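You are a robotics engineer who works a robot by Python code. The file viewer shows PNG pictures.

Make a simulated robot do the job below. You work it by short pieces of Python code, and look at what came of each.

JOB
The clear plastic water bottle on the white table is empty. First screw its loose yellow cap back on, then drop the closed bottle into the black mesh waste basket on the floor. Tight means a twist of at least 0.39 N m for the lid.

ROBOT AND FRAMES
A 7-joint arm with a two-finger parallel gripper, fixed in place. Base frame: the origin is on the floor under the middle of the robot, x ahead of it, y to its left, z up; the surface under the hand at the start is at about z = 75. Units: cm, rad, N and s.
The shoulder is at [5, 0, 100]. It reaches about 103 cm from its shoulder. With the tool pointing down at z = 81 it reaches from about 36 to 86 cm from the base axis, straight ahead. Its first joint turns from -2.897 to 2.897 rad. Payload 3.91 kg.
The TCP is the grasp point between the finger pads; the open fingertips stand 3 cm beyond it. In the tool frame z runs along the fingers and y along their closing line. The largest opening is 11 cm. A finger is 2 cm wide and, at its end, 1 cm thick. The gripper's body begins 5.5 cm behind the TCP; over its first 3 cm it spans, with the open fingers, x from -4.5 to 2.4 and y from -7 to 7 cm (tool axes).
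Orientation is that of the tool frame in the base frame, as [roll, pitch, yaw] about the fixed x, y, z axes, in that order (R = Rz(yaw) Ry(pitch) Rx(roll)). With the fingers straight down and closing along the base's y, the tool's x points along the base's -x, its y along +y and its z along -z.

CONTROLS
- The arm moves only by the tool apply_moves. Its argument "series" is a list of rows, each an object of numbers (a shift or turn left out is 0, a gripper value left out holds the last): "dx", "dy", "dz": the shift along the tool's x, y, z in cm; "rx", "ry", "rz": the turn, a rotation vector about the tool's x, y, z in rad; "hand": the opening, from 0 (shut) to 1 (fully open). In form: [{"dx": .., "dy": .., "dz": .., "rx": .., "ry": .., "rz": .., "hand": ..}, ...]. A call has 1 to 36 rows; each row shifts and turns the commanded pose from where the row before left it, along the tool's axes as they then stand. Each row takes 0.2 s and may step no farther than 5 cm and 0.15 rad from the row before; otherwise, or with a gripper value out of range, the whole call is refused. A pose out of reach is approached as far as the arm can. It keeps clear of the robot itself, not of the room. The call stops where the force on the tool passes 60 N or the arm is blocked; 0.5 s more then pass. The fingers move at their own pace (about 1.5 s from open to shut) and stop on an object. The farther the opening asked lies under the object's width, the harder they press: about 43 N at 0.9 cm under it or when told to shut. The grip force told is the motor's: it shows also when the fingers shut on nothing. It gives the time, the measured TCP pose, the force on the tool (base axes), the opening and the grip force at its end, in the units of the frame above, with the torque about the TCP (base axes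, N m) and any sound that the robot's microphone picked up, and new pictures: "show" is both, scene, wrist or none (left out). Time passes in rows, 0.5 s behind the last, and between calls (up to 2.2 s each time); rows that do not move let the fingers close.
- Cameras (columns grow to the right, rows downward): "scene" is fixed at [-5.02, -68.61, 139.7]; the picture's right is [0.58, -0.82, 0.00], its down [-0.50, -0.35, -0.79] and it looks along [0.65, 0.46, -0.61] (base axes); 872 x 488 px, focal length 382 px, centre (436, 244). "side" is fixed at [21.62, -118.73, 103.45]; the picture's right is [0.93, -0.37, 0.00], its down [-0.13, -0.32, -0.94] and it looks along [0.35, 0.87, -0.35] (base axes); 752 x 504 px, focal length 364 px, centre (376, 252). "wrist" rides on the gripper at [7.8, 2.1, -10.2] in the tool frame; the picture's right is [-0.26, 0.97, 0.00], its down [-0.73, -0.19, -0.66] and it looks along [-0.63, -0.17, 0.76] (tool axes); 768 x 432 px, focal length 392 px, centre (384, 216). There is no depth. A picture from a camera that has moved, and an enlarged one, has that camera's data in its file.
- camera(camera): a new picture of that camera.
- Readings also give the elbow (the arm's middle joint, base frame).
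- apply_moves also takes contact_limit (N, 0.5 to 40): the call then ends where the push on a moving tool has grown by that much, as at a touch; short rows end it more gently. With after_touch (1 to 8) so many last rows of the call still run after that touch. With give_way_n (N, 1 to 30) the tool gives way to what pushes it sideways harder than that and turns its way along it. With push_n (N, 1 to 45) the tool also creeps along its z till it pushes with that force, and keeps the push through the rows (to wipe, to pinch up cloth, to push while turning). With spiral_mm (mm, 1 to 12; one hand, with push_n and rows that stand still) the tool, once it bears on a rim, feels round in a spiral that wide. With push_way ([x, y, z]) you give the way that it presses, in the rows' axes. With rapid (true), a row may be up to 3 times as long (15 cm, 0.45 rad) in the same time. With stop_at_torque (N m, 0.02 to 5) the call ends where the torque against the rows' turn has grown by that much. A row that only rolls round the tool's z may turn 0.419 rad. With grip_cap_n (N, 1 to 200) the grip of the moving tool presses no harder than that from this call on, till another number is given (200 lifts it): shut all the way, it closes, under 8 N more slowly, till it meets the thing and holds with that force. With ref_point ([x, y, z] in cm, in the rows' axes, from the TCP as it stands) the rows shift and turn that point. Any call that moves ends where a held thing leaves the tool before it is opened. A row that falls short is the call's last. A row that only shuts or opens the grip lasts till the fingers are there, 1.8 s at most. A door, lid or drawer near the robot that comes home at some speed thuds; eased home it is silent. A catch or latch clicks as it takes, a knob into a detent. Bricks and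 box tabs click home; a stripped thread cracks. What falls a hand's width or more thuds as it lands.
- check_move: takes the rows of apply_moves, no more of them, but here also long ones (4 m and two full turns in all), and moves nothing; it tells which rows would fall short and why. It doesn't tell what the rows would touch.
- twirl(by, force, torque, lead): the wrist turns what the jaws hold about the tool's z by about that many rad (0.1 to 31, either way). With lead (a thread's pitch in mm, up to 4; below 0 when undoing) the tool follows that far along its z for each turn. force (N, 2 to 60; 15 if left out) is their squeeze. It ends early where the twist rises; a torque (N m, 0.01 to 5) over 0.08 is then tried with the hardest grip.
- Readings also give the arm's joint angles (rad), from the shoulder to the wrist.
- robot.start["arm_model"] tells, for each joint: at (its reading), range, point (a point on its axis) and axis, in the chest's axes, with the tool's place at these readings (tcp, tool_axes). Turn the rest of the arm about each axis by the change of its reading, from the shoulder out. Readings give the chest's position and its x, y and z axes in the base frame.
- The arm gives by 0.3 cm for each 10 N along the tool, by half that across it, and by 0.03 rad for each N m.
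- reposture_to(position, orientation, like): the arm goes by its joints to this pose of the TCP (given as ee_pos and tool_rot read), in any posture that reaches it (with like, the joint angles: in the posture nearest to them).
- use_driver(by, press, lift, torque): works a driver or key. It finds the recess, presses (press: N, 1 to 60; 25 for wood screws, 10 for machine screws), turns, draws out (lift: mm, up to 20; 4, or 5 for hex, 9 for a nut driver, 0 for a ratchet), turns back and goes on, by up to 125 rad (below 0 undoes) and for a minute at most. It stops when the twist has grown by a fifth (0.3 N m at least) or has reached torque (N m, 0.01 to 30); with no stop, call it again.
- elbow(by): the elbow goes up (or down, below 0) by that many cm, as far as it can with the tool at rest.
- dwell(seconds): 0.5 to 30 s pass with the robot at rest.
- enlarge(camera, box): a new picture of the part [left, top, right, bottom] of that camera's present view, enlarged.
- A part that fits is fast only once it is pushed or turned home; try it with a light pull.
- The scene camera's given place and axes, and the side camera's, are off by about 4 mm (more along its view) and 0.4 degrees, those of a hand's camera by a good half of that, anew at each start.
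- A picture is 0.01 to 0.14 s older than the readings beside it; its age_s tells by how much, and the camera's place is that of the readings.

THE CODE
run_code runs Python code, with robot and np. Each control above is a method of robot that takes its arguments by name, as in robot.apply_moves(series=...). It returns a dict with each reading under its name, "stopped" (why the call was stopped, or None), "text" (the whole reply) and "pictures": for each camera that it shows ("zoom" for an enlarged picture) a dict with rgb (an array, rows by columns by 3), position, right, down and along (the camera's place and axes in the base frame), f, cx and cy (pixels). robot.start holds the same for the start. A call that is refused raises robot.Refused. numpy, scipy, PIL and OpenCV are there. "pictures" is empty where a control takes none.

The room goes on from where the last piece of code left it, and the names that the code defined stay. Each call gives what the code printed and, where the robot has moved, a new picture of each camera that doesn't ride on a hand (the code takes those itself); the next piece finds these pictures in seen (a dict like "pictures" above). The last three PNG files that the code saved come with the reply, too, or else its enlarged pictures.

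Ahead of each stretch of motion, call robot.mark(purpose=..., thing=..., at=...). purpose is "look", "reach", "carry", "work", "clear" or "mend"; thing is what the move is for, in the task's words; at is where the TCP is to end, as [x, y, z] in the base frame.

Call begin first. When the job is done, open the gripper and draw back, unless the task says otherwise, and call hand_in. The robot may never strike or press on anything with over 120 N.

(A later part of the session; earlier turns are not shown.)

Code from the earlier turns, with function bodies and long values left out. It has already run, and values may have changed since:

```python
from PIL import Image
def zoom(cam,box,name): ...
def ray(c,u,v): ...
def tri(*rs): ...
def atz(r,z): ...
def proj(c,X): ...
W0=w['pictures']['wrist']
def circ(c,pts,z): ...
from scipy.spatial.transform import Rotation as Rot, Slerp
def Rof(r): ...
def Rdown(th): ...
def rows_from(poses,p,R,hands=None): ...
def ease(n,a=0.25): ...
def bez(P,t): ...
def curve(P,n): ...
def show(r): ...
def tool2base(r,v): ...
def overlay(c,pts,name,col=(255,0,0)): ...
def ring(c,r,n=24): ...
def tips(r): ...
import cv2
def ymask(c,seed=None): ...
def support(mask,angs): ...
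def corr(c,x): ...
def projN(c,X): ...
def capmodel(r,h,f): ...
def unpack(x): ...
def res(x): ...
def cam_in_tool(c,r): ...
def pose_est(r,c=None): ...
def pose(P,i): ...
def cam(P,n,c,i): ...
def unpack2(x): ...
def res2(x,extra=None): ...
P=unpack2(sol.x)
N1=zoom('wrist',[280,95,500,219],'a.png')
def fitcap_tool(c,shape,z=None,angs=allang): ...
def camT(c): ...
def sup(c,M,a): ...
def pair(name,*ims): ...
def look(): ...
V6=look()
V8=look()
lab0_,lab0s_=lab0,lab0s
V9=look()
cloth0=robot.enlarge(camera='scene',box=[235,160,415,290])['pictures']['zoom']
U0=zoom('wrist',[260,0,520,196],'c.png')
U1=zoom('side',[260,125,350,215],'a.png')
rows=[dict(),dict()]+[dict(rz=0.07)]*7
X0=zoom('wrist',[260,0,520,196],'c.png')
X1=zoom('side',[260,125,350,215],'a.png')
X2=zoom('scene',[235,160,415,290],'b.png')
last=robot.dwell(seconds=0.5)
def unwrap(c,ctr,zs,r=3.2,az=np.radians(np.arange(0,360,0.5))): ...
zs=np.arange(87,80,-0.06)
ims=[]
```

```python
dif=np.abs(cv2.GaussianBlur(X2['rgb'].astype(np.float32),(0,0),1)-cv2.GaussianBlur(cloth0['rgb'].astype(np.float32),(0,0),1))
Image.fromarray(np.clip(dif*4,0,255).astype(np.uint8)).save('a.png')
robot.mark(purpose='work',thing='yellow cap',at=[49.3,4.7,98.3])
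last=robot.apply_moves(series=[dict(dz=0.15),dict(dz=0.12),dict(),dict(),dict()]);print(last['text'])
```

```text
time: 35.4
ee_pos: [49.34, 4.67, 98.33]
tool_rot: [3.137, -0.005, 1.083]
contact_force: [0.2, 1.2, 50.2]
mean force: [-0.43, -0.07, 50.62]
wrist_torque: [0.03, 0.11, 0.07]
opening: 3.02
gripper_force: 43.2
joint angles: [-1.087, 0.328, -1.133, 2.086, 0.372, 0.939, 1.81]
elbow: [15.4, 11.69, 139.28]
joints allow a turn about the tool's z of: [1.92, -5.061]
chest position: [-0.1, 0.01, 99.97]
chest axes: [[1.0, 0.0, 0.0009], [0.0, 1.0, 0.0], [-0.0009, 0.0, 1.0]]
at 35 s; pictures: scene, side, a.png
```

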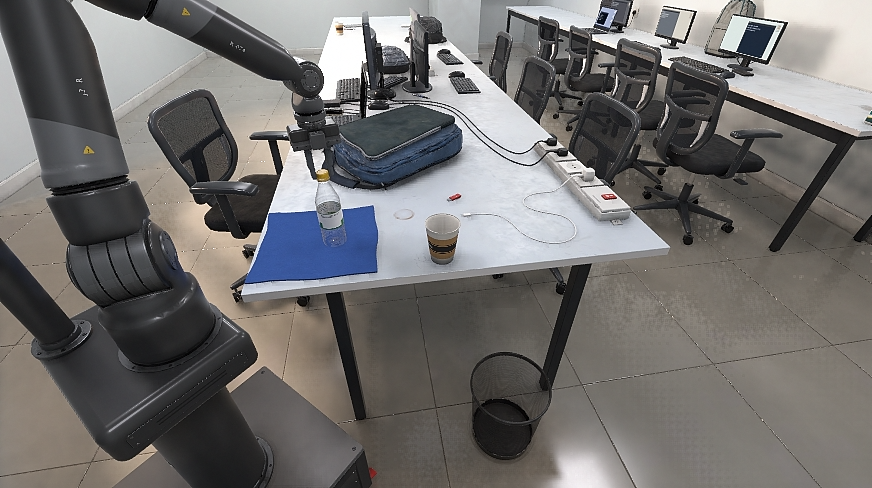

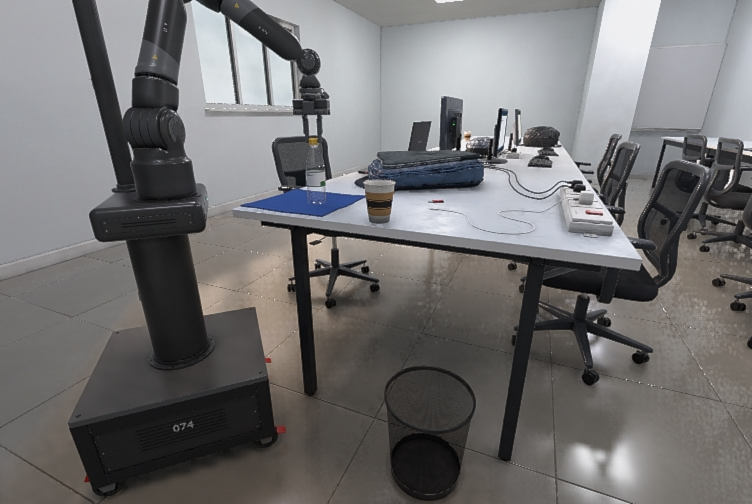

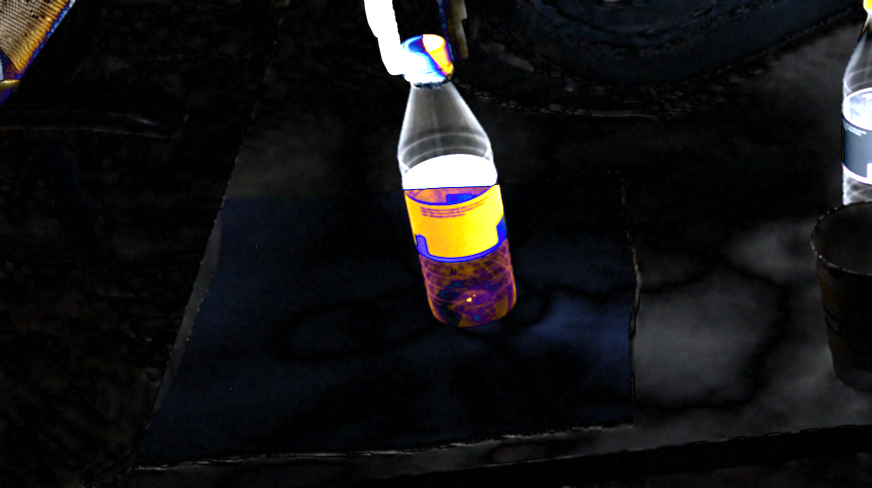

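```python
last=robot.apply_moves(series=[dict(dz=0.2),dict()]+[dict(rz=0.06)]*4,stop_at_torque=0.28);print(last['text']);r13=last
Y0=robot.enlarge(camera='wrist',box=[260,0,520,196])['pictures']['zoom']
Y1=robot.enlarge(camera='side',box=[260,125,350,215])['pictures']['zoom']
pair('b.png',X0['rgb'][:,220:520],Y0['rgb'][:,220:520])
Image.fromarray(np.vstack([unwrap(corr(c,P['side']),(49.2,4.7),zs,az=np.radians(np.arange(170,330,0.2))) for c in (X1,Y1)])).save('a.png')
```

```text
time: 37.9
ee_pos: [49.22, 4.66, 98.17]
tool_rot: [-3.14, -0.009, 0.844]
contact_force: [0.3, 0.4, 51.5]
wrist_torque: [0.16, 0.1, 0.11]
opening: 3.02
gripper_force: 43.0
joint angles: [-1.114, 0.361, -1.183, 2.086, 0.424, 0.953, 2.0]
elbow: [15.53, 13.13, 138.8]
joints allow a turn about the tool's z of: [1.571, -5.411]
chest position: [-0.1, 0.01, 99.97]
chest axes: [[1.0, 0.0, 0.0009], [0.0, 1.0, 0.0], [-0.0009, 0.0, 1.0]]
at 38 s; pictures: scene, side, b.png, a.png
```

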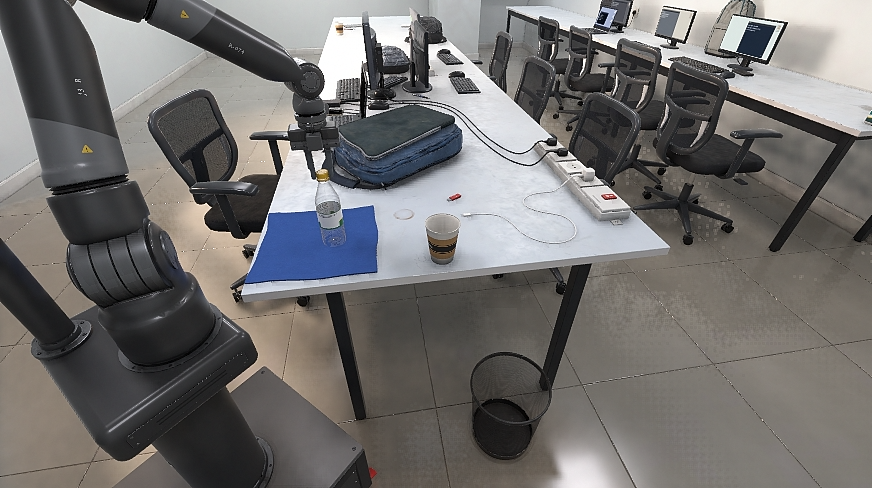

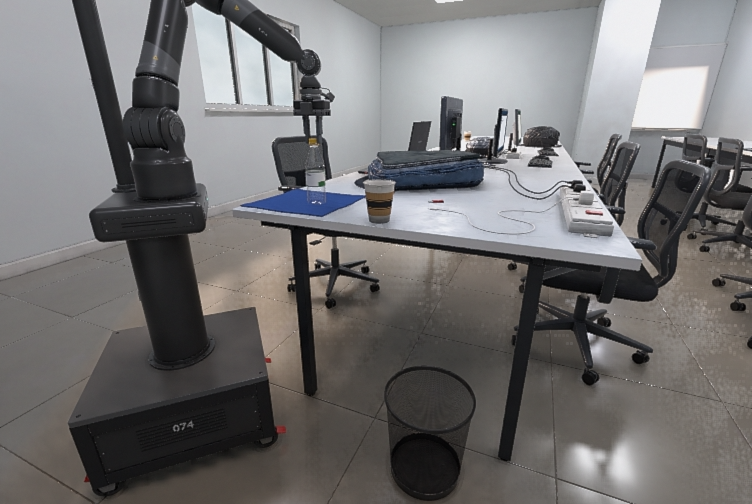

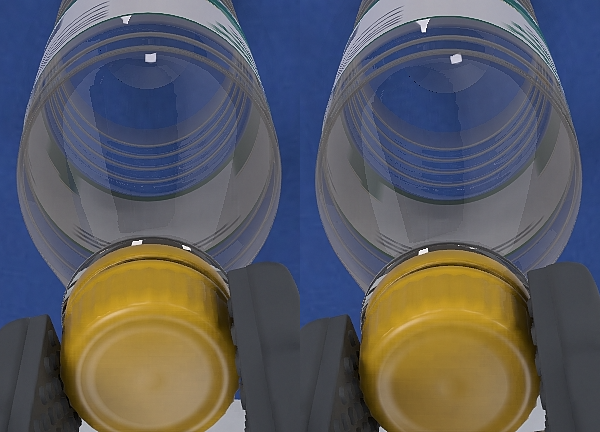

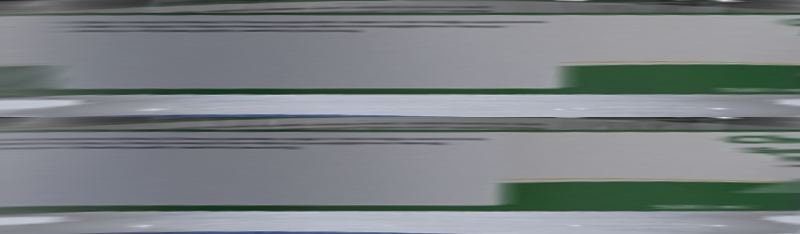

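```python
BG1=zoom('scene',[315,100,485,200],'a.png');BG2=zoom('side',[350,135,500,210],'b.png')
wv=robot.camera(camera='wrist')['pictures']['wrist'];Image.fromarray(wv['rgb']).save('c.png')
for nm in('scene','side'):
    g0=cv2.cvtColor(robot.start['pictures'][nm]['rgb'],cv2.COLOR_RGB2GRAY);g1=cv2.cvtColor(seen[nm]['rgb'],cv2.COLOR_RGB2GRAY)
    for (x,y) in((500,300),(600,100),(430,380),(130,400),(250,260)):
        a=g0[y-40:y+40,x-40:x+40].astype(np.float32);b=g1[y-40:y+40,x-40:x+40].astype(np.float32)
        print(nm,(x,y),np.round(cv2.phaseCorrelate(a,b,cv2.createHanningWindow((80,80),cv2.CV_32F))[0],2))
    print(seen[nm]['position'],seen[nm]['along'])
```

```text
scene (500, 300) [-0.   -0.09]
scene (600, 100) [-0.05  0.  ]
scene (430, 380) [-0.14 -0.23]
scene (130, 400) [0.07 0.09]
scene (250, 260) [-0.01  0.01]
[ -5.02 -68.61 139.7 ] [ 0.647  0.459 -0.609]
side (500, 300) [-0.08 -0.03]
side (600, 100) [-0.01  0.12]
side (430, 380) [ 0.01 -0.05]
side (130, 400) [-0.1   0.07]
side (250, 260) [-0.07 -0.04]
[  21.62 -118.73  103.45] [ 0.351  0.87  -0.347]
at 38 s; pictures: a.png, b.png, c.png
```

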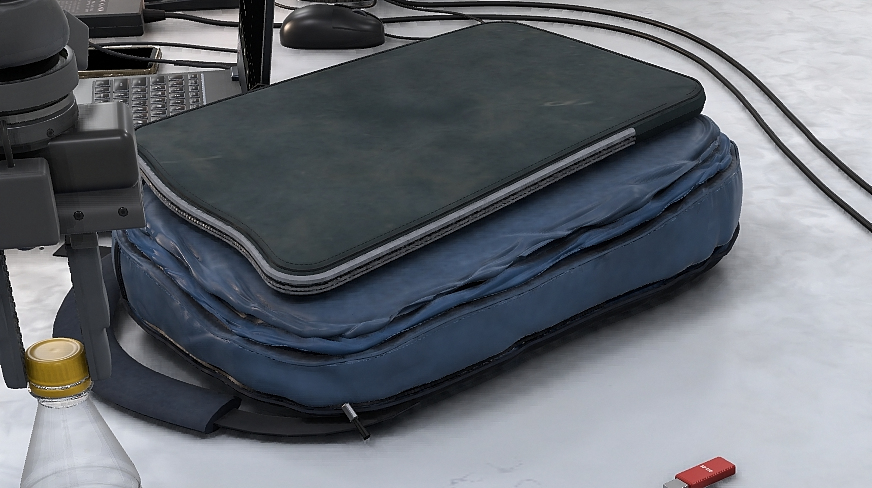

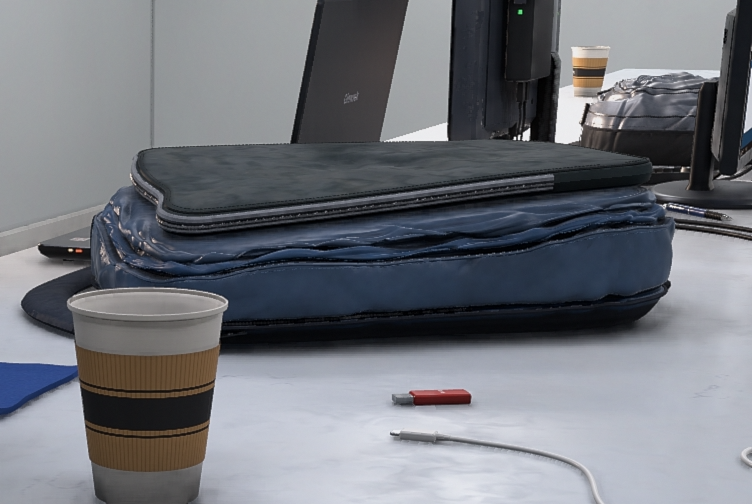

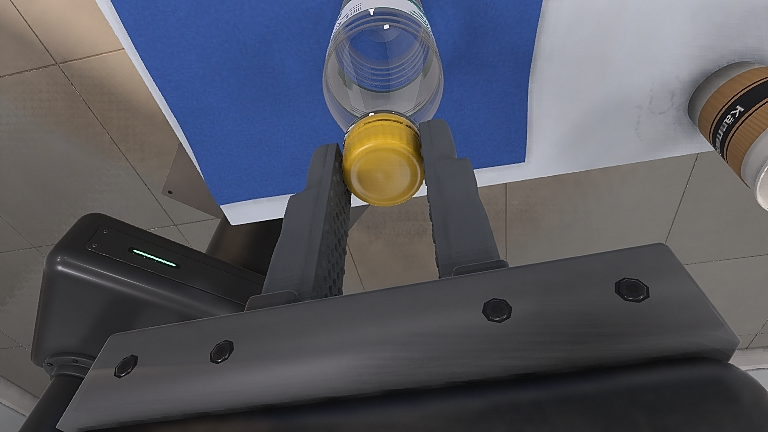

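```python
c1=corr(BG1,P['scene']);c2=corr(BG2,P['side'])
def curve_tri(ptsA,polyB):
    polyB=np.array(polyB,float);t=np.linspace(0,len(polyB)-1,600)
    Bq=np.c_[np.interp(t,range(len(polyB)),polyB[:,0]),np.interp(t,range(len(polyB)),polyB[:,1])]
    out=[]
    for uv in ptsA:
        best=min((( tri(ray(c1,*uv),ray(c2,*q))) for q in Bq),key=lambda x:x[1][0])
        out.append(best[0]);print(uv,best)
    return out
print('upper seam');up_=curve_tri([(345,366),(385,350),(440,316),(500,292),(560,266),(620,238),(680,206)],[(150,275),(190,280),(225,274),(280,261),(340,261),(400,261),(450,258),(500,252),(550,242),(600,232),(665,222)])
print('piping');lo_=curve_tri([(400,400),(450,378),(500,357),(560,328),(620,302),(680,278)],[(150,326),(225,328),(300,325),(360,318),(420,313),(480,310),(540,307),(600,304),(665,288)])
cw=cam(P,'wrist',W0,0)
overlay(cw,up_+lo_,'a.png')
BG3=zoom('scene',[370,150,450,195],'b.png');BG4=zoom('side',[395,160,455,200],'c.png')
```

```text
upper seam
(345, 366) (array([78.849, 13.283, 80.988]), [0.0, 0.0])
(385, 350) (array([81.937, 12.32 , 81.225]), [0.0, 0.0])
(440, 316) (array([86.782, 11.33 , 82.169]), [0.0, 0.0])
(500, 292) (array([92.749, 10.655, 81.927]), [0.0, 0.0])
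(560, 266) (array([99.112,  9.98 , 81.794]), [0.01, 0.01])
(620, 238) (array([105.101,   8.734,  82.215]), [0.01, 0.01])
(680, 206) (array([110.802,   7.065,  83.269]), [0.0, 0.0])
piping
(400, 400) (array([82.789, 12.059, 77.062]), [0.0, 0.0])
(450, 378) (array([87.461, 11.317, 77.047]), [0.0, 0.0])
(500, 357) (array([91.636,  9.979, 77.408]), [0.01, 0.01])
(560, 328) (array([97.485,  8.845, 77.731]), [0.0, 0.0])
(620, 302) (array([103.62 ,   7.66 ,  77.826]), [0.01, 0.01])
(680, 278) (array([109.635,   6.141,  77.977]), [0.0, 0.0])
at 38 s; pictures: a.png, b.png, c.png
```

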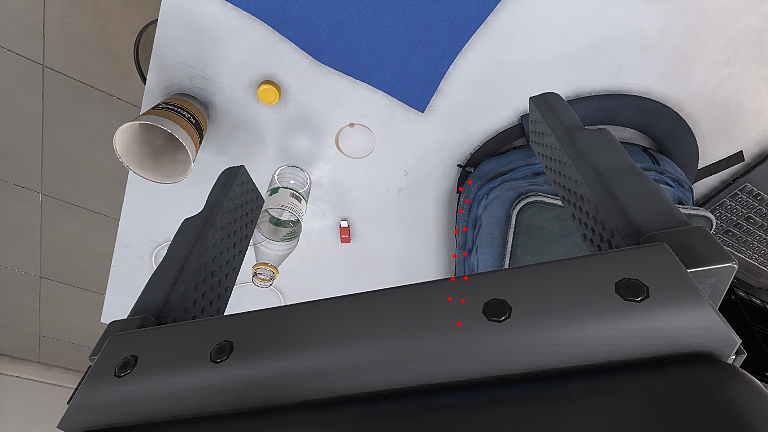

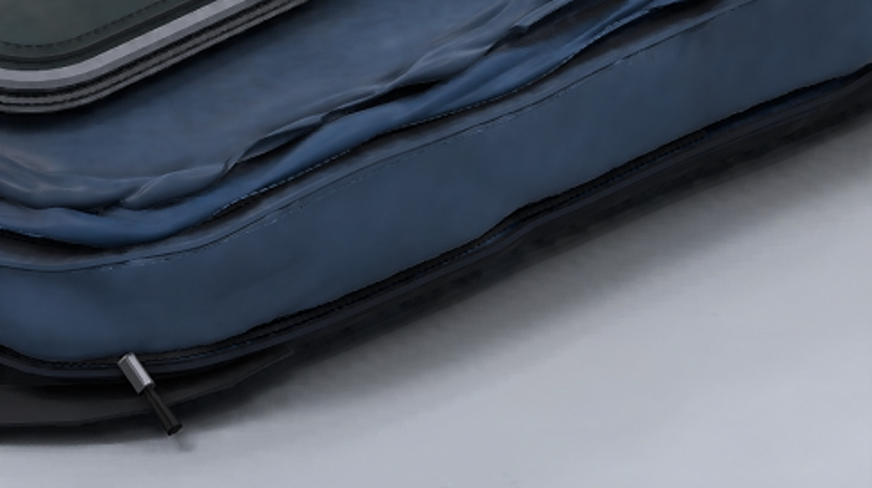

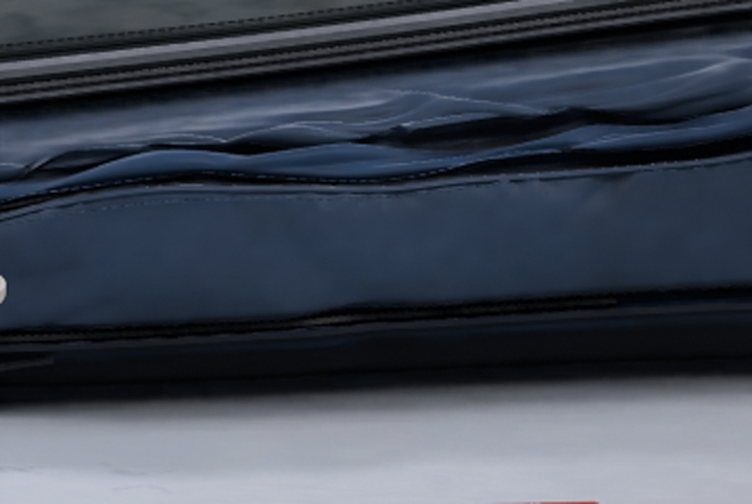

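```python
thn=np.radians(-90)+0-0.49-0.24
cR=Rdown(thn)
dxy=cR.T@np.array([0.25,-0.05,0])
robot.mark(purpose='mend',thing='yellow cap (grip it anew after the fingers slid)',at=[49.2,4.7,98.5])
rows=[dict(dx=float(dxy[0]/3),dy=float(dxy[1]/3),dz=-0.8) for _ in range(3)]+[dict(),dict(hand=0.36),dict(dz=-0.38)]
last=robot.apply_moves(series=rows,show='wrist');print(last['text']);r14=last
G0=zoom('wrist',[280,95,500,219],'a.png');G1=zoom('side',[292,122,337,152],'b.png');G2=zoom('scene',[298,160,348,190],'c.png')
```

```text
time: 39.7
ee_pos: [49.03, 4.58, 99.02]
tool_rot: [3.141, -0.003, 0.842]
contact_force: [0.0, -0.1, 1.0]
wrist_torque: [-0.03, 0.01, -0.03]
opening: 3.93
gripper_force: 0.0
joint angles: [-1.141, 0.346, -1.204, 2.077, 0.394, 0.972, 2.028]
elbow: [14.65, 12.92, 139.14]
joints allow a turn about the tool's z of: [1.745, -5.411]
chest position: [-0.04, 0.01, 99.97]
chest axes: [[1.0, 0.0, 0.0], [0.0, 1.0, 0.0], [0.0, 0.0, 1.0]]
at 40 s; pictures: scene, side, a.png, b.png, c.png
```

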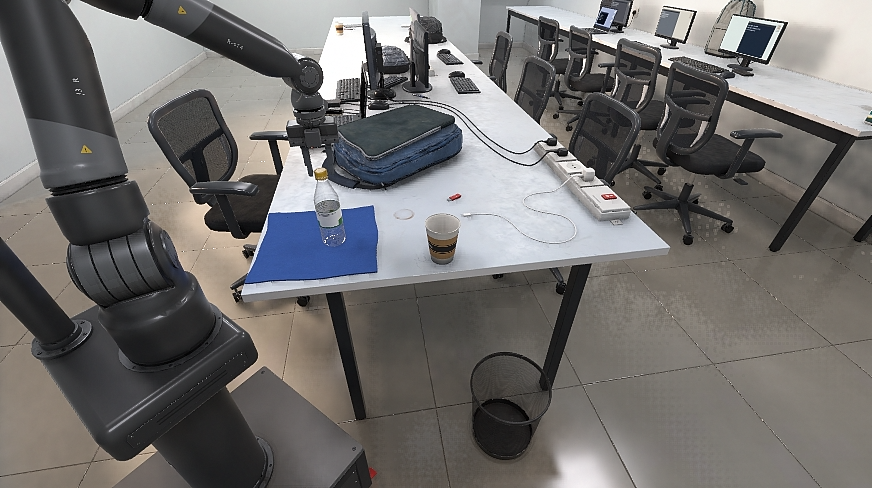

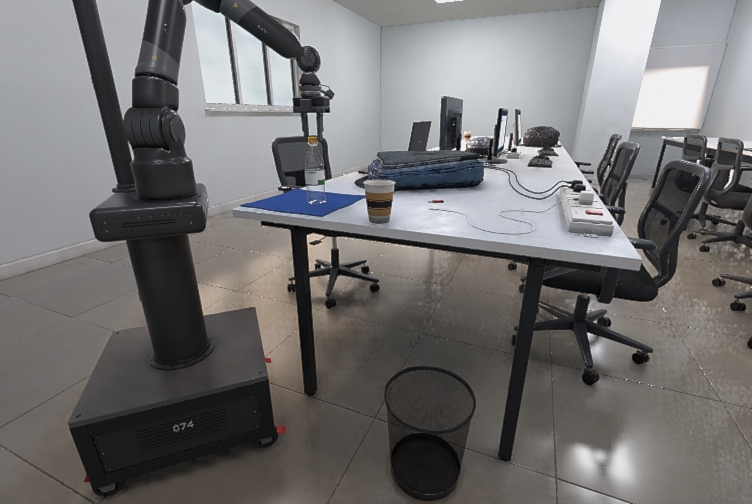

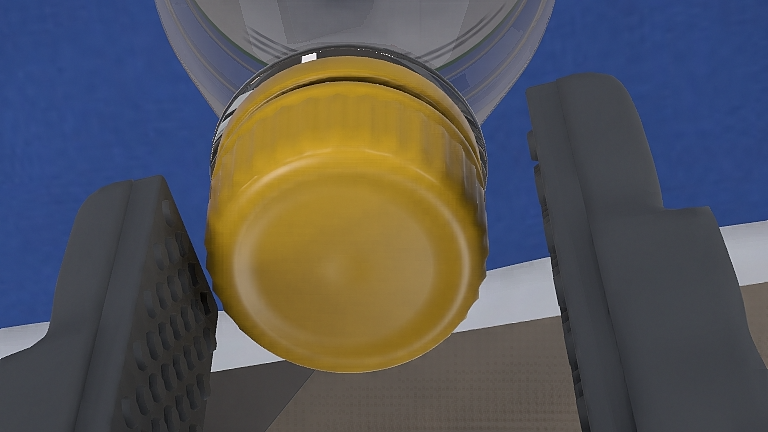

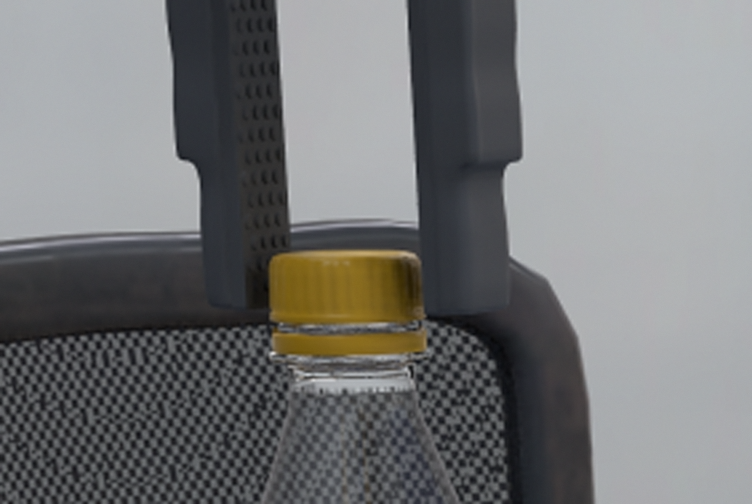

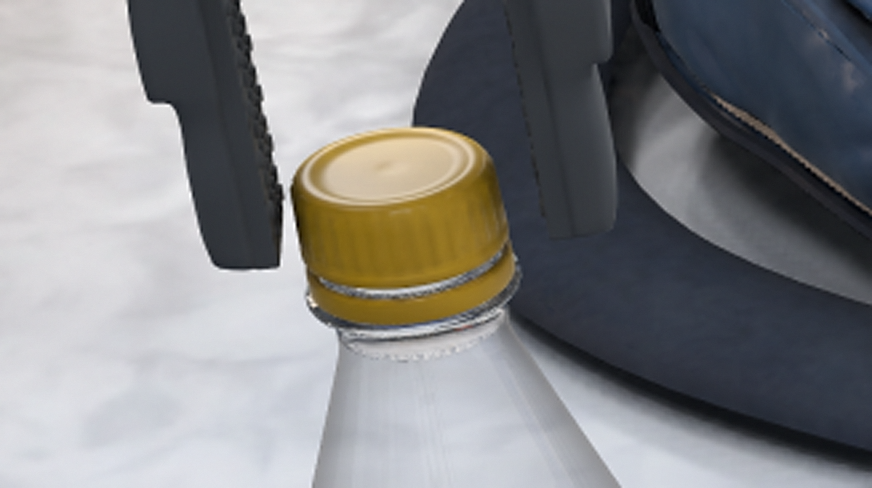

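```python
ang_lo=np.radians(np.arange(-15,196,15))
print(fitcap_tool(N1,P['shape'],angs=np.radians(np.arange(45,136,15))))
print(fitcap_tool(G0,P['shape'],angs=ang_lo))
p14,R14=pose_est(r14,G0)
cT=camT(G0);cwld=dict(cT);cwld['position']=p14+R14@cT['position'];cwld['right'],cwld['down'],cwld['along']=[R14@cT[k] for k in('right','down','along')]
X,e=tri(ray(cwld,332,270),ray(corr(G2,P['scene']),388,167),ray(corr(G1,P['side']),345,254))
print(X,e,R14.T@(X-p14))
print(fitcap_tool(G0,P['shape'],z=3.18,angs=ang_lo))
```

```text
(array([0.135, 0.039, 2.916]), array([ 0.7, -0.7, -0.5, -0. ,  0.4,  0.9, -0.8]))
(array([-0.058, -0.188,  3.127]), array([-1.9,  1.8,  0.9,  0.6, -0.1, -1.2, -0.9,  0.2, -0.2, -0.3, -0.1,
        1.1,  0.7,  0.9, -1.8]))
[48.917  4.89  97.2  ] [0.03, 0.02, 0.03] [ 0.044 -0.301  1.745]
(array([-0.1  , -0.199,  3.2  ]), array([-2.7,  1.1,  0.4,  0.3, -0.3, -1.2, -0.8,  0.2, -0.2, -0.4, -0.2,
        0.8,  0.3,  0.2, -2.6]))
at 40 s; pictures: none, as the robot has not moved
```

```python
robot.mark(purpose='mend',thing='yellow cap (grip it anew after the fingers slid)',at=[48.9,4.75,99.05])
last=robot.apply_moves(series=[dict(dx=-0.03,dy=-0.2,dz=-0.04),dict(hand=0.0)],show='wrist');print(last['text']);r15=last
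G3=zoom('wrist',[280,95,500,219],'a.png');G4=zoom('side',[260,125,350,215],'b.png')
print(fitcap_tool(G3,P['shape'],angs=ang_lo))
Lb=23.45
nW=np.array([0.2,0.98,0]);nW/=np.linalg.norm(nW);al=np.radians(45)
az=nW*np.sin(al)+[0,0,-np.cos(al)];ax=nW*np.cos(al)+[0,0,np.sin(al)]
RV=np.c_[ax,np.cross(az,ax),az];RV0=RV@Rot.from_euler('z',-0.2).as_matrix()
wall=np.array([88,10.8,75.])
B1=wall-nW*(2.26+2.2)+[0,0,2.26+0.5]
cp=pose_est(r15,G3)[0]+[0,0,0.05];cR=Rdown(thn)
B0=cp+Lb*cR[:,2]
n=22
pts,s=curve([B0,B0+[0,0,9],[70,-3,85],B1-nW*6+[0,0,4],B1],n)
u=np.clip((s-0.08)/0.8,0,1);u=u*u*(3-2*u)
sl=Slerp([0,1],Rot.from_matrix([cR,RV0]))
poses=[(q-Lb*sl(ui).as_matrix()[:,2],sl(ui).as_matrix()) for q,ui in zip(pts,u)]
rows=rows_from(poses,cp,cR)
for q,(t,_) in zip(pts,poses): print(q,t)
print(max(np.linalg.norm([r['rx'],r['ry'],r['rz']]) for r in rows),max(np.linalg.norm([r['dx'],r['dy'],r['dz']]) for r in rows))
print(robot.check_move(series=rows+[dict(dz=4),dict(rz=0.8)])['text'])
```

```text
time: 40.6
ee_pos: [48.98, 4.78, 99.14]
tool_rot: [3.141, -0.003, 0.84]
contact_force: [-0.1, 0.0, 0.7]
wrist_torque: [0.0, 0.04, -0.03]
opening: 3.02
gripper_force: 42.7
joint angles: [-1.152, 0.34, -1.21, 2.08, 0.389, 0.972, 2.037]
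elbow: [14.23, 12.44, 139.17]
joints allow a turn about the tool's z of: [1.745, -5.411]
chest position: [0.04, 0.03, 99.98]
chest axes: [[1.0, 0.0, -0.0001], [0.0, 1.0, 0.0], [0.0001, 0.0, 1.0]]
(array([-0.053, -0.005,  3.268]), array([-0.8,  3.3, -1.2,  0.3, -0.2, -1.3, -0.9, -0.1, -0.1, -0.1,  1. ,
        0.8,  2.2,  0. , -3. ]))
[49.045  4.845 76.275] [49.045  4.845 99.725]
[49.286  4.759 77.285] [ 49.286   4.759 100.735]
[49.997  4.517 78.57 ] [ 49.997   4.517 102.02 ]
[51.36   4.085 79.878] [ 51.308   4.002 103.327]
[53.377  3.506 81.02 ] [ 53.048   2.974 104.462]
[55.637  2.927 81.833] [ 54.826   1.564 105.229]
[57.985  2.397 82.392] [ 56.569  -0.119 105.663]
[60.383  1.931 82.765] [ 58.317  -2.006 105.79 ]
[62.812  1.535 82.993] [ 60.127  -4.021 105.616]
[65.261  1.217 83.098] [ 62.052  -6.076 105.153]
[67.722  0.986 83.096] [ 64.131  -8.076 104.424]
[70.188  0.85  82.995] [ 66.377  -9.923 103.473]
[72.651  0.823 82.798] [ 68.78  -11.521 102.357]
[75.103  0.92  82.504] [ 71.3   -12.787 101.146]
[77.53   1.165 82.106] [ 73.875 -13.647  99.915]
[79.91   1.59  81.594] [ 76.424 -14.031  98.732]
[82.202  2.243 80.944] [ 78.845 -13.866  97.651]
[84.261  3.162 80.151] [ 80.945 -13.085  96.732]
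[85.708  4.181 79.356] [ 82.392 -12.066  95.938]
[86.57   5.164 78.639] [ 83.254 -11.083  95.221]
[86.972  5.952 78.087] [ 83.657 -10.295  94.669]
[87.108  6.43  77.76 ] [83.793 -9.817 94.342]
0.10974587319426458 3.093829899410226
every row is in reach
at 41 s; pictures: scene, side, a.png, b.png
```

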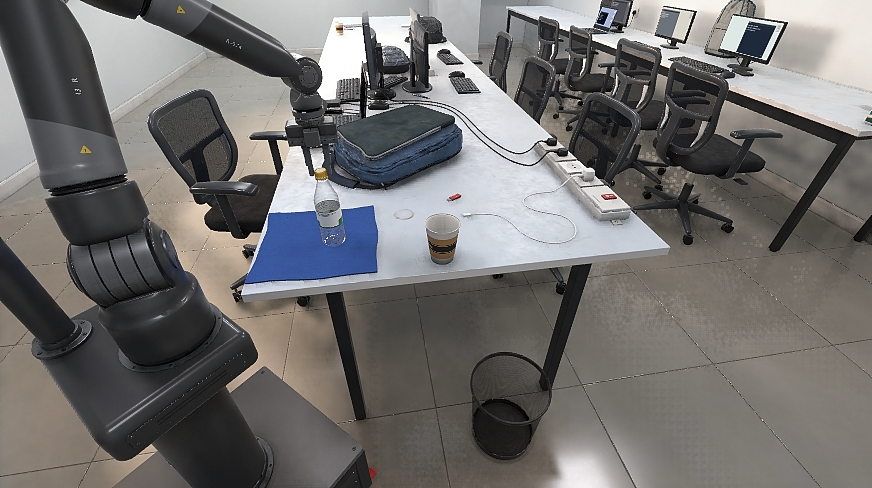

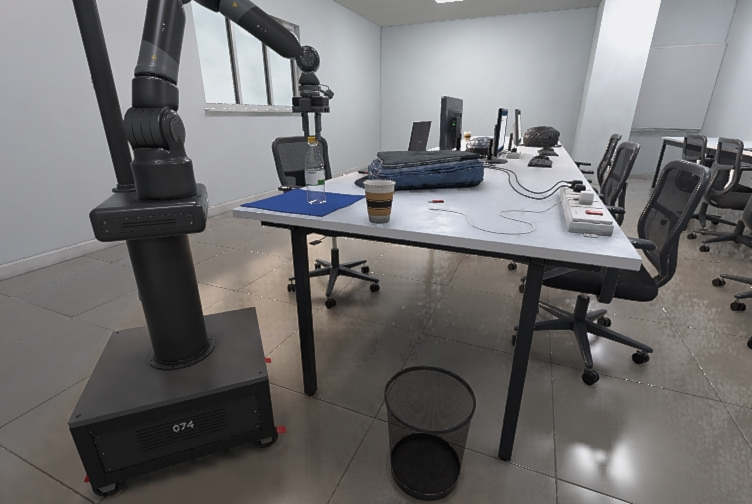

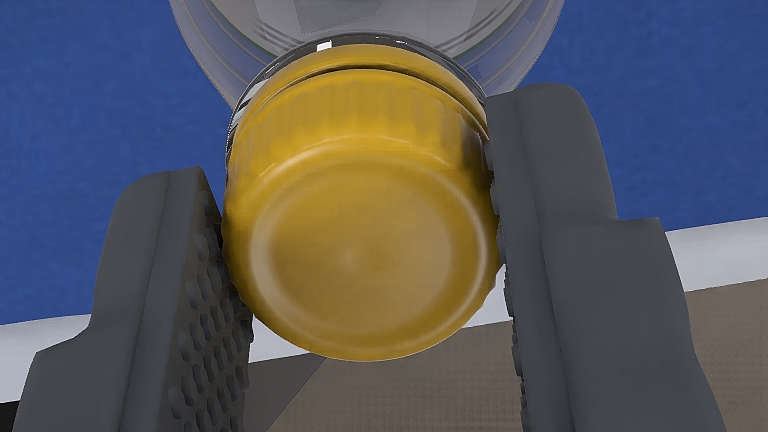

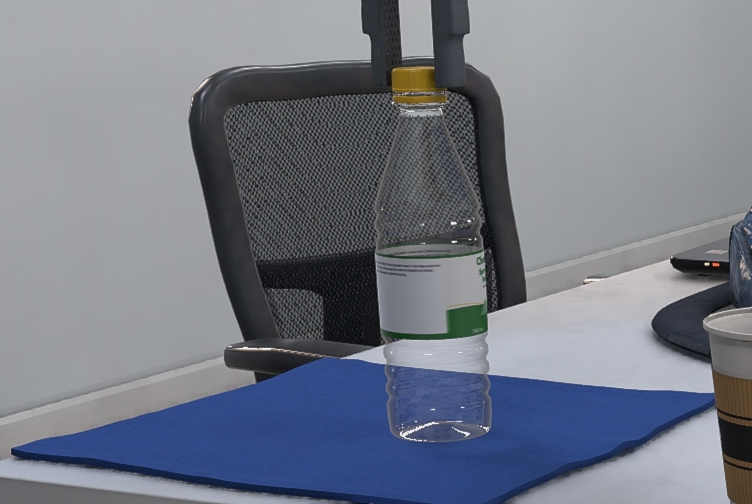

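```python
bag0=robot.enlarge(camera='scene',box=[315,100,485,200])['pictures']['zoom']
tgt=poses[-1][0]
robot.mark(purpose='carry',thing='water bottle (to wedge its base between table and backpack)',at=tgt.tolist())
last=robot.apply_moves(series=rows,show='wrist');print(last['text']);r16=last;cp=tgt;cR=RV0
J0=zoom('wrist',[230,0,540,200],'c.png');J1=zoom('side',[380,130,480,205],'a.png');J2=zoom('scene',[385,130,485,205],'b.png')
```

```text
time: 45.5
ee_pos: [83.81, -9.8, 94.19]
tool_rot: [2.944, -0.763, 1.652]
contact_force: [-1.3, -0.5, -0.2]
wrist_torque: [-0.02, -0.03, -0.02]
opening: 3.02
gripper_force: 43.2
joint angles: [0.152, 1.175, -0.506, 0.661, 1.223, 1.613, 1.051]
elbow: [44.29, -7.83, 113.14]
joints allow a turn about the tool's z of: [1.92, -4.014]
chest position: [0.04, 0.03, 99.98]
chest axes: [[1.0, 0.0001, -0.0001], [-0.0001, 1.0, 0.0], [0.0001, 0.0, 1.0]]
at 46 s; pictures: scene, side, c.png, a.png, b.png
```

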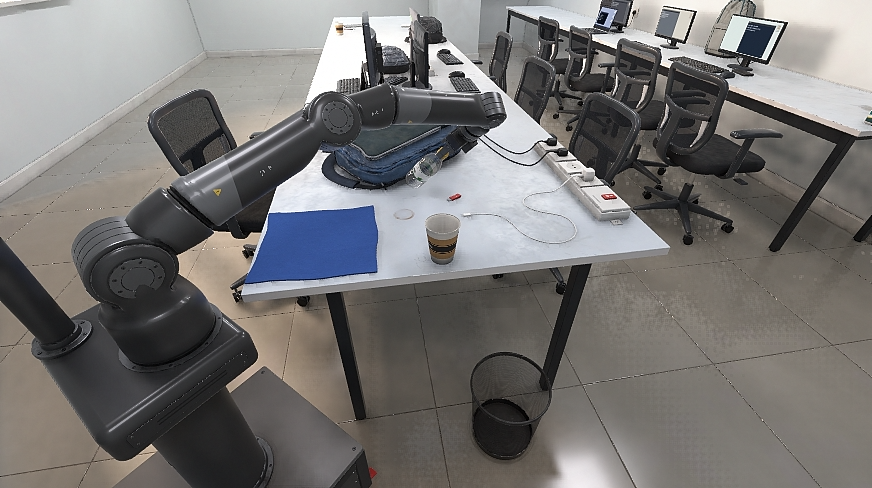

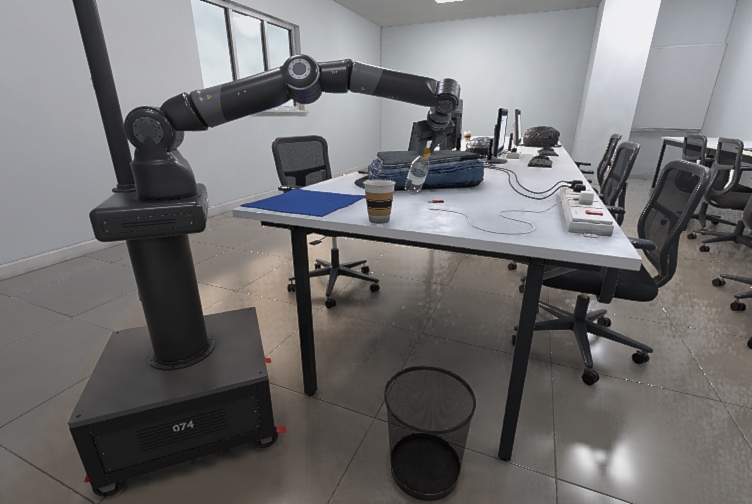

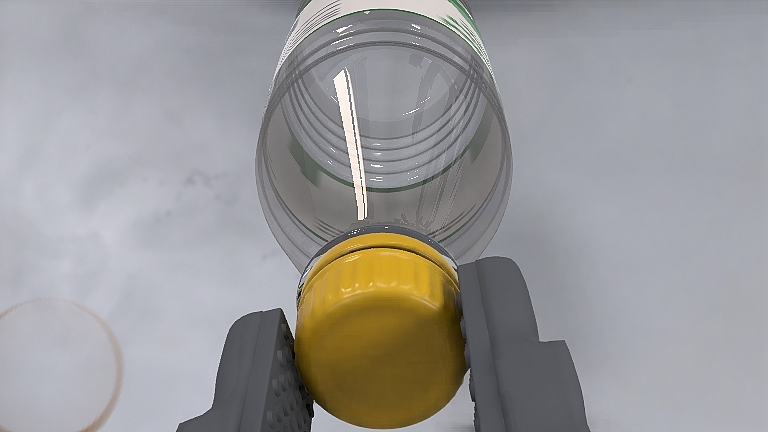

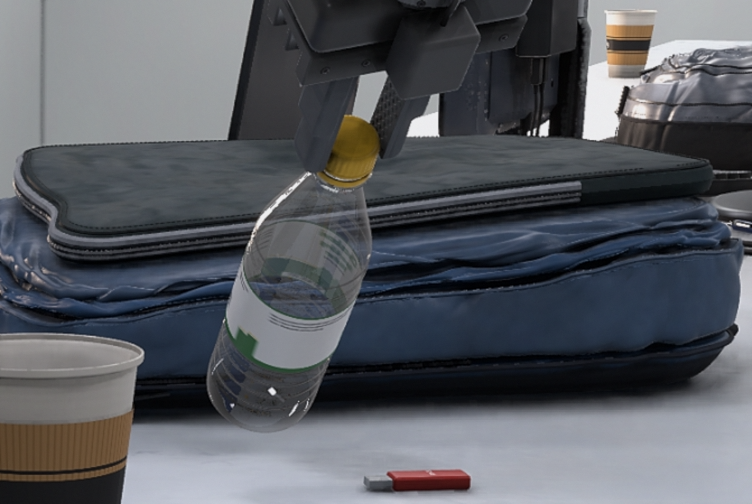

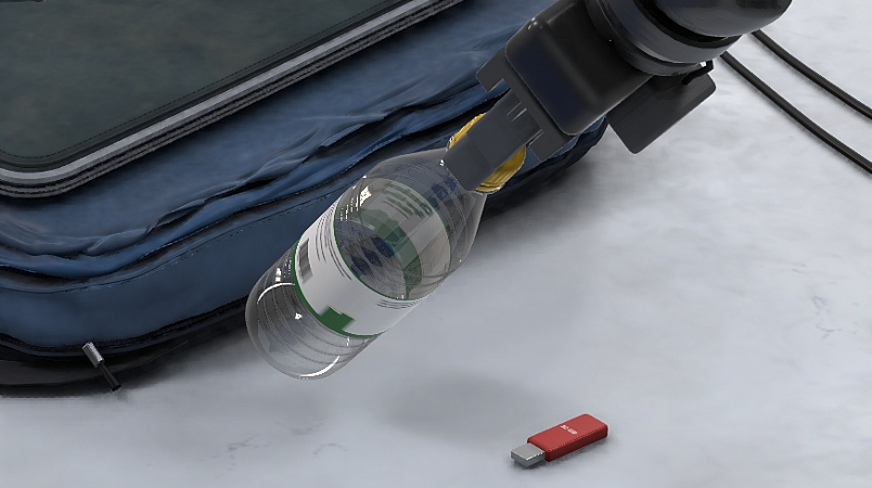

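```python
def bottle_pts(r,Lb=23.55):
    out=[]
    for z,rr in((Lb,2.6),(Lb-0.6,3.2),(Lb-11.5,3.2),(3.25,1.55)): out+=[tool2base(r,[rr*np.cos(a),rr*np.sin(a),z]) for a in np.linspace(0,2*np.pi,24,endpoint=False)]
    return out
overlay(corr(J1,P['side']),bottle_pts(r16),'a.png');overlay(corr(J2,P['scene']),bottle_pts(r16),'b.png')
print(min(p[2] for p in bottle_pts(r16)))
```

```text
75.6689636177964
at 46 s; pictures: a.png, b.png
```

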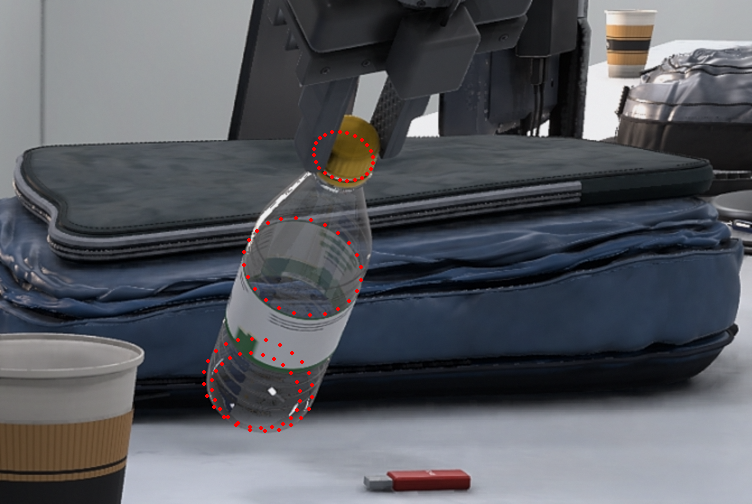

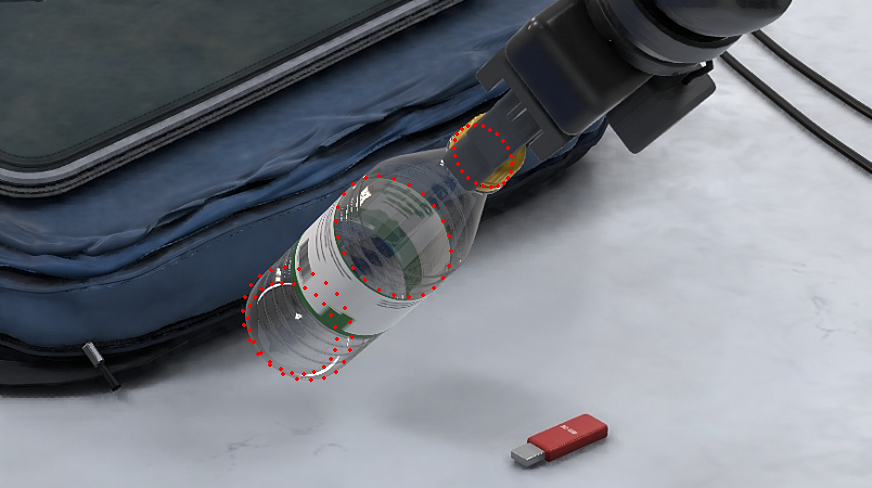

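```python
def step(v): 
    d=cR.T@np.array(v,float);return dict(dx=float(d[0]),dy=float(d[1]),dz=float(d[2]))
rows=[step(nW*0.45+[0,0,-0.13])]*2+[step(nW*0.3)]*9
robot.mark(purpose='carry',thing='water bottle (to wedge its base between table and backpack)',at=(cp+nW*2.5+[0,0,-0.26]).tolist())
last=robot.apply_moves(series=rows,contact_limit=2.5,show='wrist');print(last['text']);r17=last
print('moved',(np.array(r17['ee_pos'])-r16['ee_pos'])@nW)
J3=zoom('wrist',[230,0,540,200],'c.png');J4=zoom('side',[380,130,480,205],'a.png');J5=zoom('scene',[385,130,485,205],'b.png')
overlay(corr(J4,P['side']),bottle_pts(r17),'a.png');overlay(corr(J5,P['scene']),bottle_pts(r17),'b.png')
```

```text
time: 47.9
ee_pos: [84.26, -7.46, 94.08]
tool_rot: [2.944, -0.763, 1.652]
contact_force: [0.1, -0.9, -0.6]
wrist_torque: [-0.01, -0.02, 0.0]
opening: 3.02
gripper_force: 43.3
joint angles: [0.117, 1.161, -0.494, 0.693, 1.218, 1.581, 1.058]
elbow: [44.26, -6.75, 113.53]
joints allow a turn about the tool's z of: [1.92, -4.189]
chest position: [0.04, 0.03, 99.98]
chest axes: [[1.0, 0.0001, -0.0001], [-0.0001, 1.0, 0.0], [0.0001, 0.0, 1.0]]
stopped in row 9: the force on the tool changed by as much as was asked; the commanded pose now lies on the row's line, as far along as the tool got
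moved 2.382723502944354
at 48 s; pictures: scene, side, c.png, a.png, b.png
```

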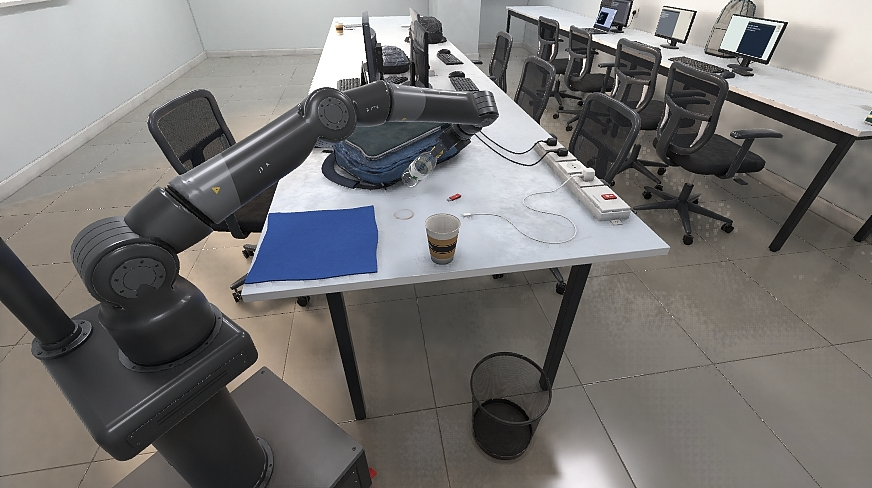

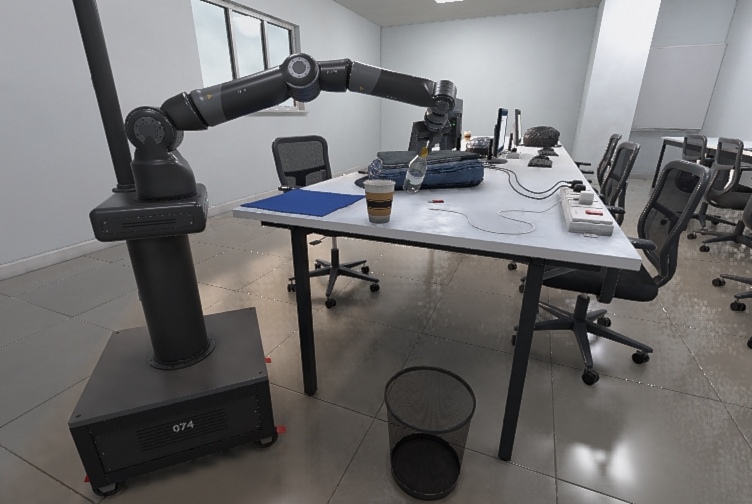

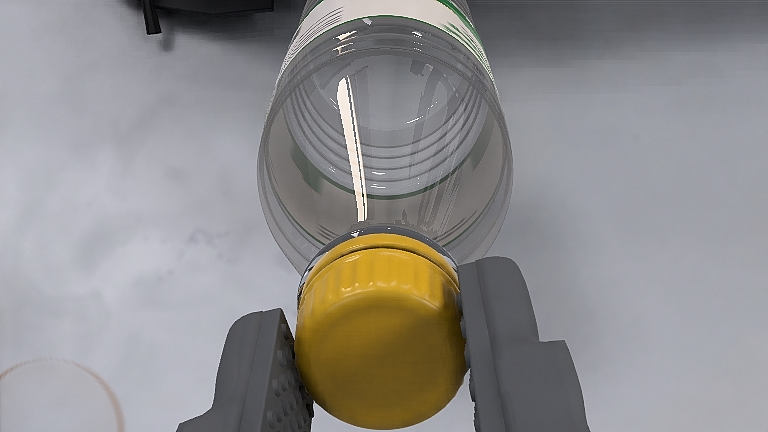

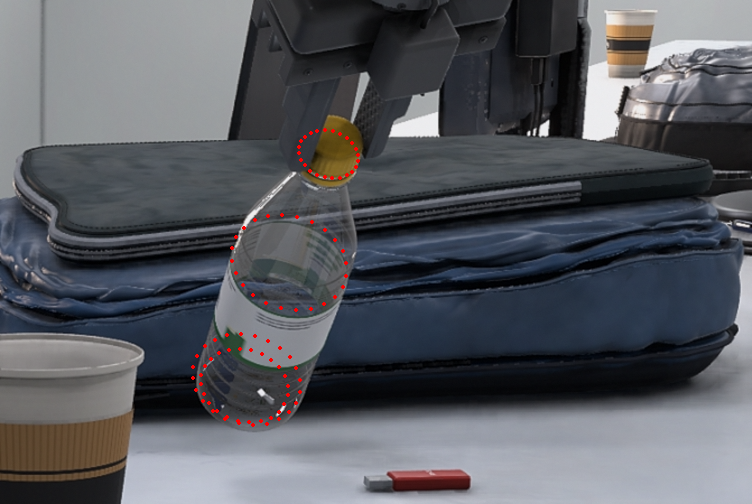

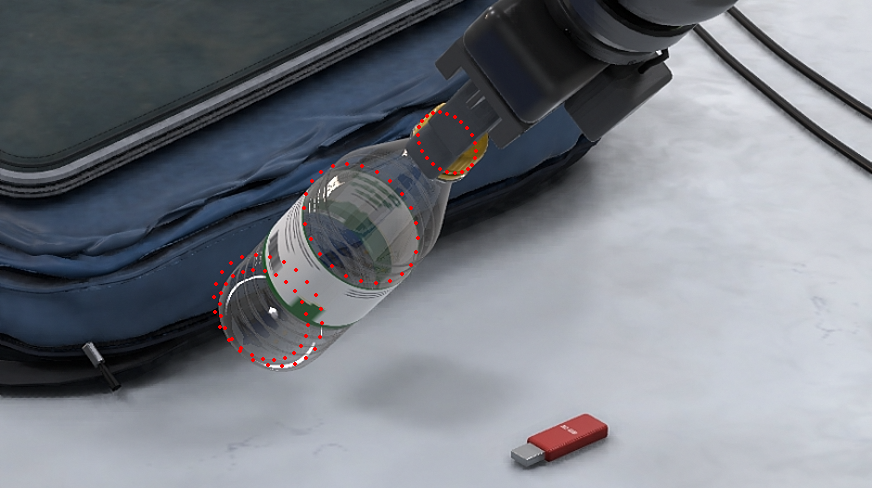

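```python
robot.mark(purpose='work',thing='water bottle and yellow cap (wedge and tighten)',at=[84.3,-7.3,93.9])
last=robot.apply_moves(series=[dict()]*4,push_n=25,show='wrist');print(last['text']);r18=last
J6=zoom('wrist',[230,0,540,200],'c.png');J7=zoom('side',[380,130,480,205],'a.png');J8=zoom('scene',[385,130,485,205],'b.png')
def shift(a,b,x,y,h=40):
    g=lambda c:cv2.cvtColor(c['rgb'],cv2.COLOR_RGB2GRAY)[y-h:y+h,x-h:x+h].astype(np.float32)
    return np.round(cv2.phaseCorrelate(g(a),g(b),cv2.createHanningWindow((2*h,2*h),cv2.CV_32F))[0],2)
print('bag shift px',shift(J1,J7,100,250),shift(J1,J7,600,230),shift(J2,J8,90,200),shift(J2,J8,95,350))
```

```text
time: 49.0
ee_pos: [84.43, -7.01, 93.64]
tool_rot: [2.938, -0.769, 1.657]
contact_force: [-3.7, -12.4, 16.3]
mean force: [-1.55, -7.07, 9.17]
wrist_torque: [0.24, 0.07, 0.18]
opening: 3.02
gripper_force: 43.1
joint angles: [0.113, 1.166, -0.487, 0.695, 1.222, 1.573, 1.054]
elbow: [44.49, -6.52, 113.35]
joints allow a turn about the tool's z of: [1.92, -4.189]
chest position: [-0.0, 0.01, 99.98]
chest axes: [[1.0, 0.0001, 0.0005], [-0.0001, 1.0, 0.0003], [-0.0005, -0.0003, 1.0]]
bag shift px [-3.2  -1.45] [-4.73 -1.08] [-14.8   -0.47] [-10.06  -3.02]
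at 49 s; pictures: scene, side, c.png, a.png, b.png
```

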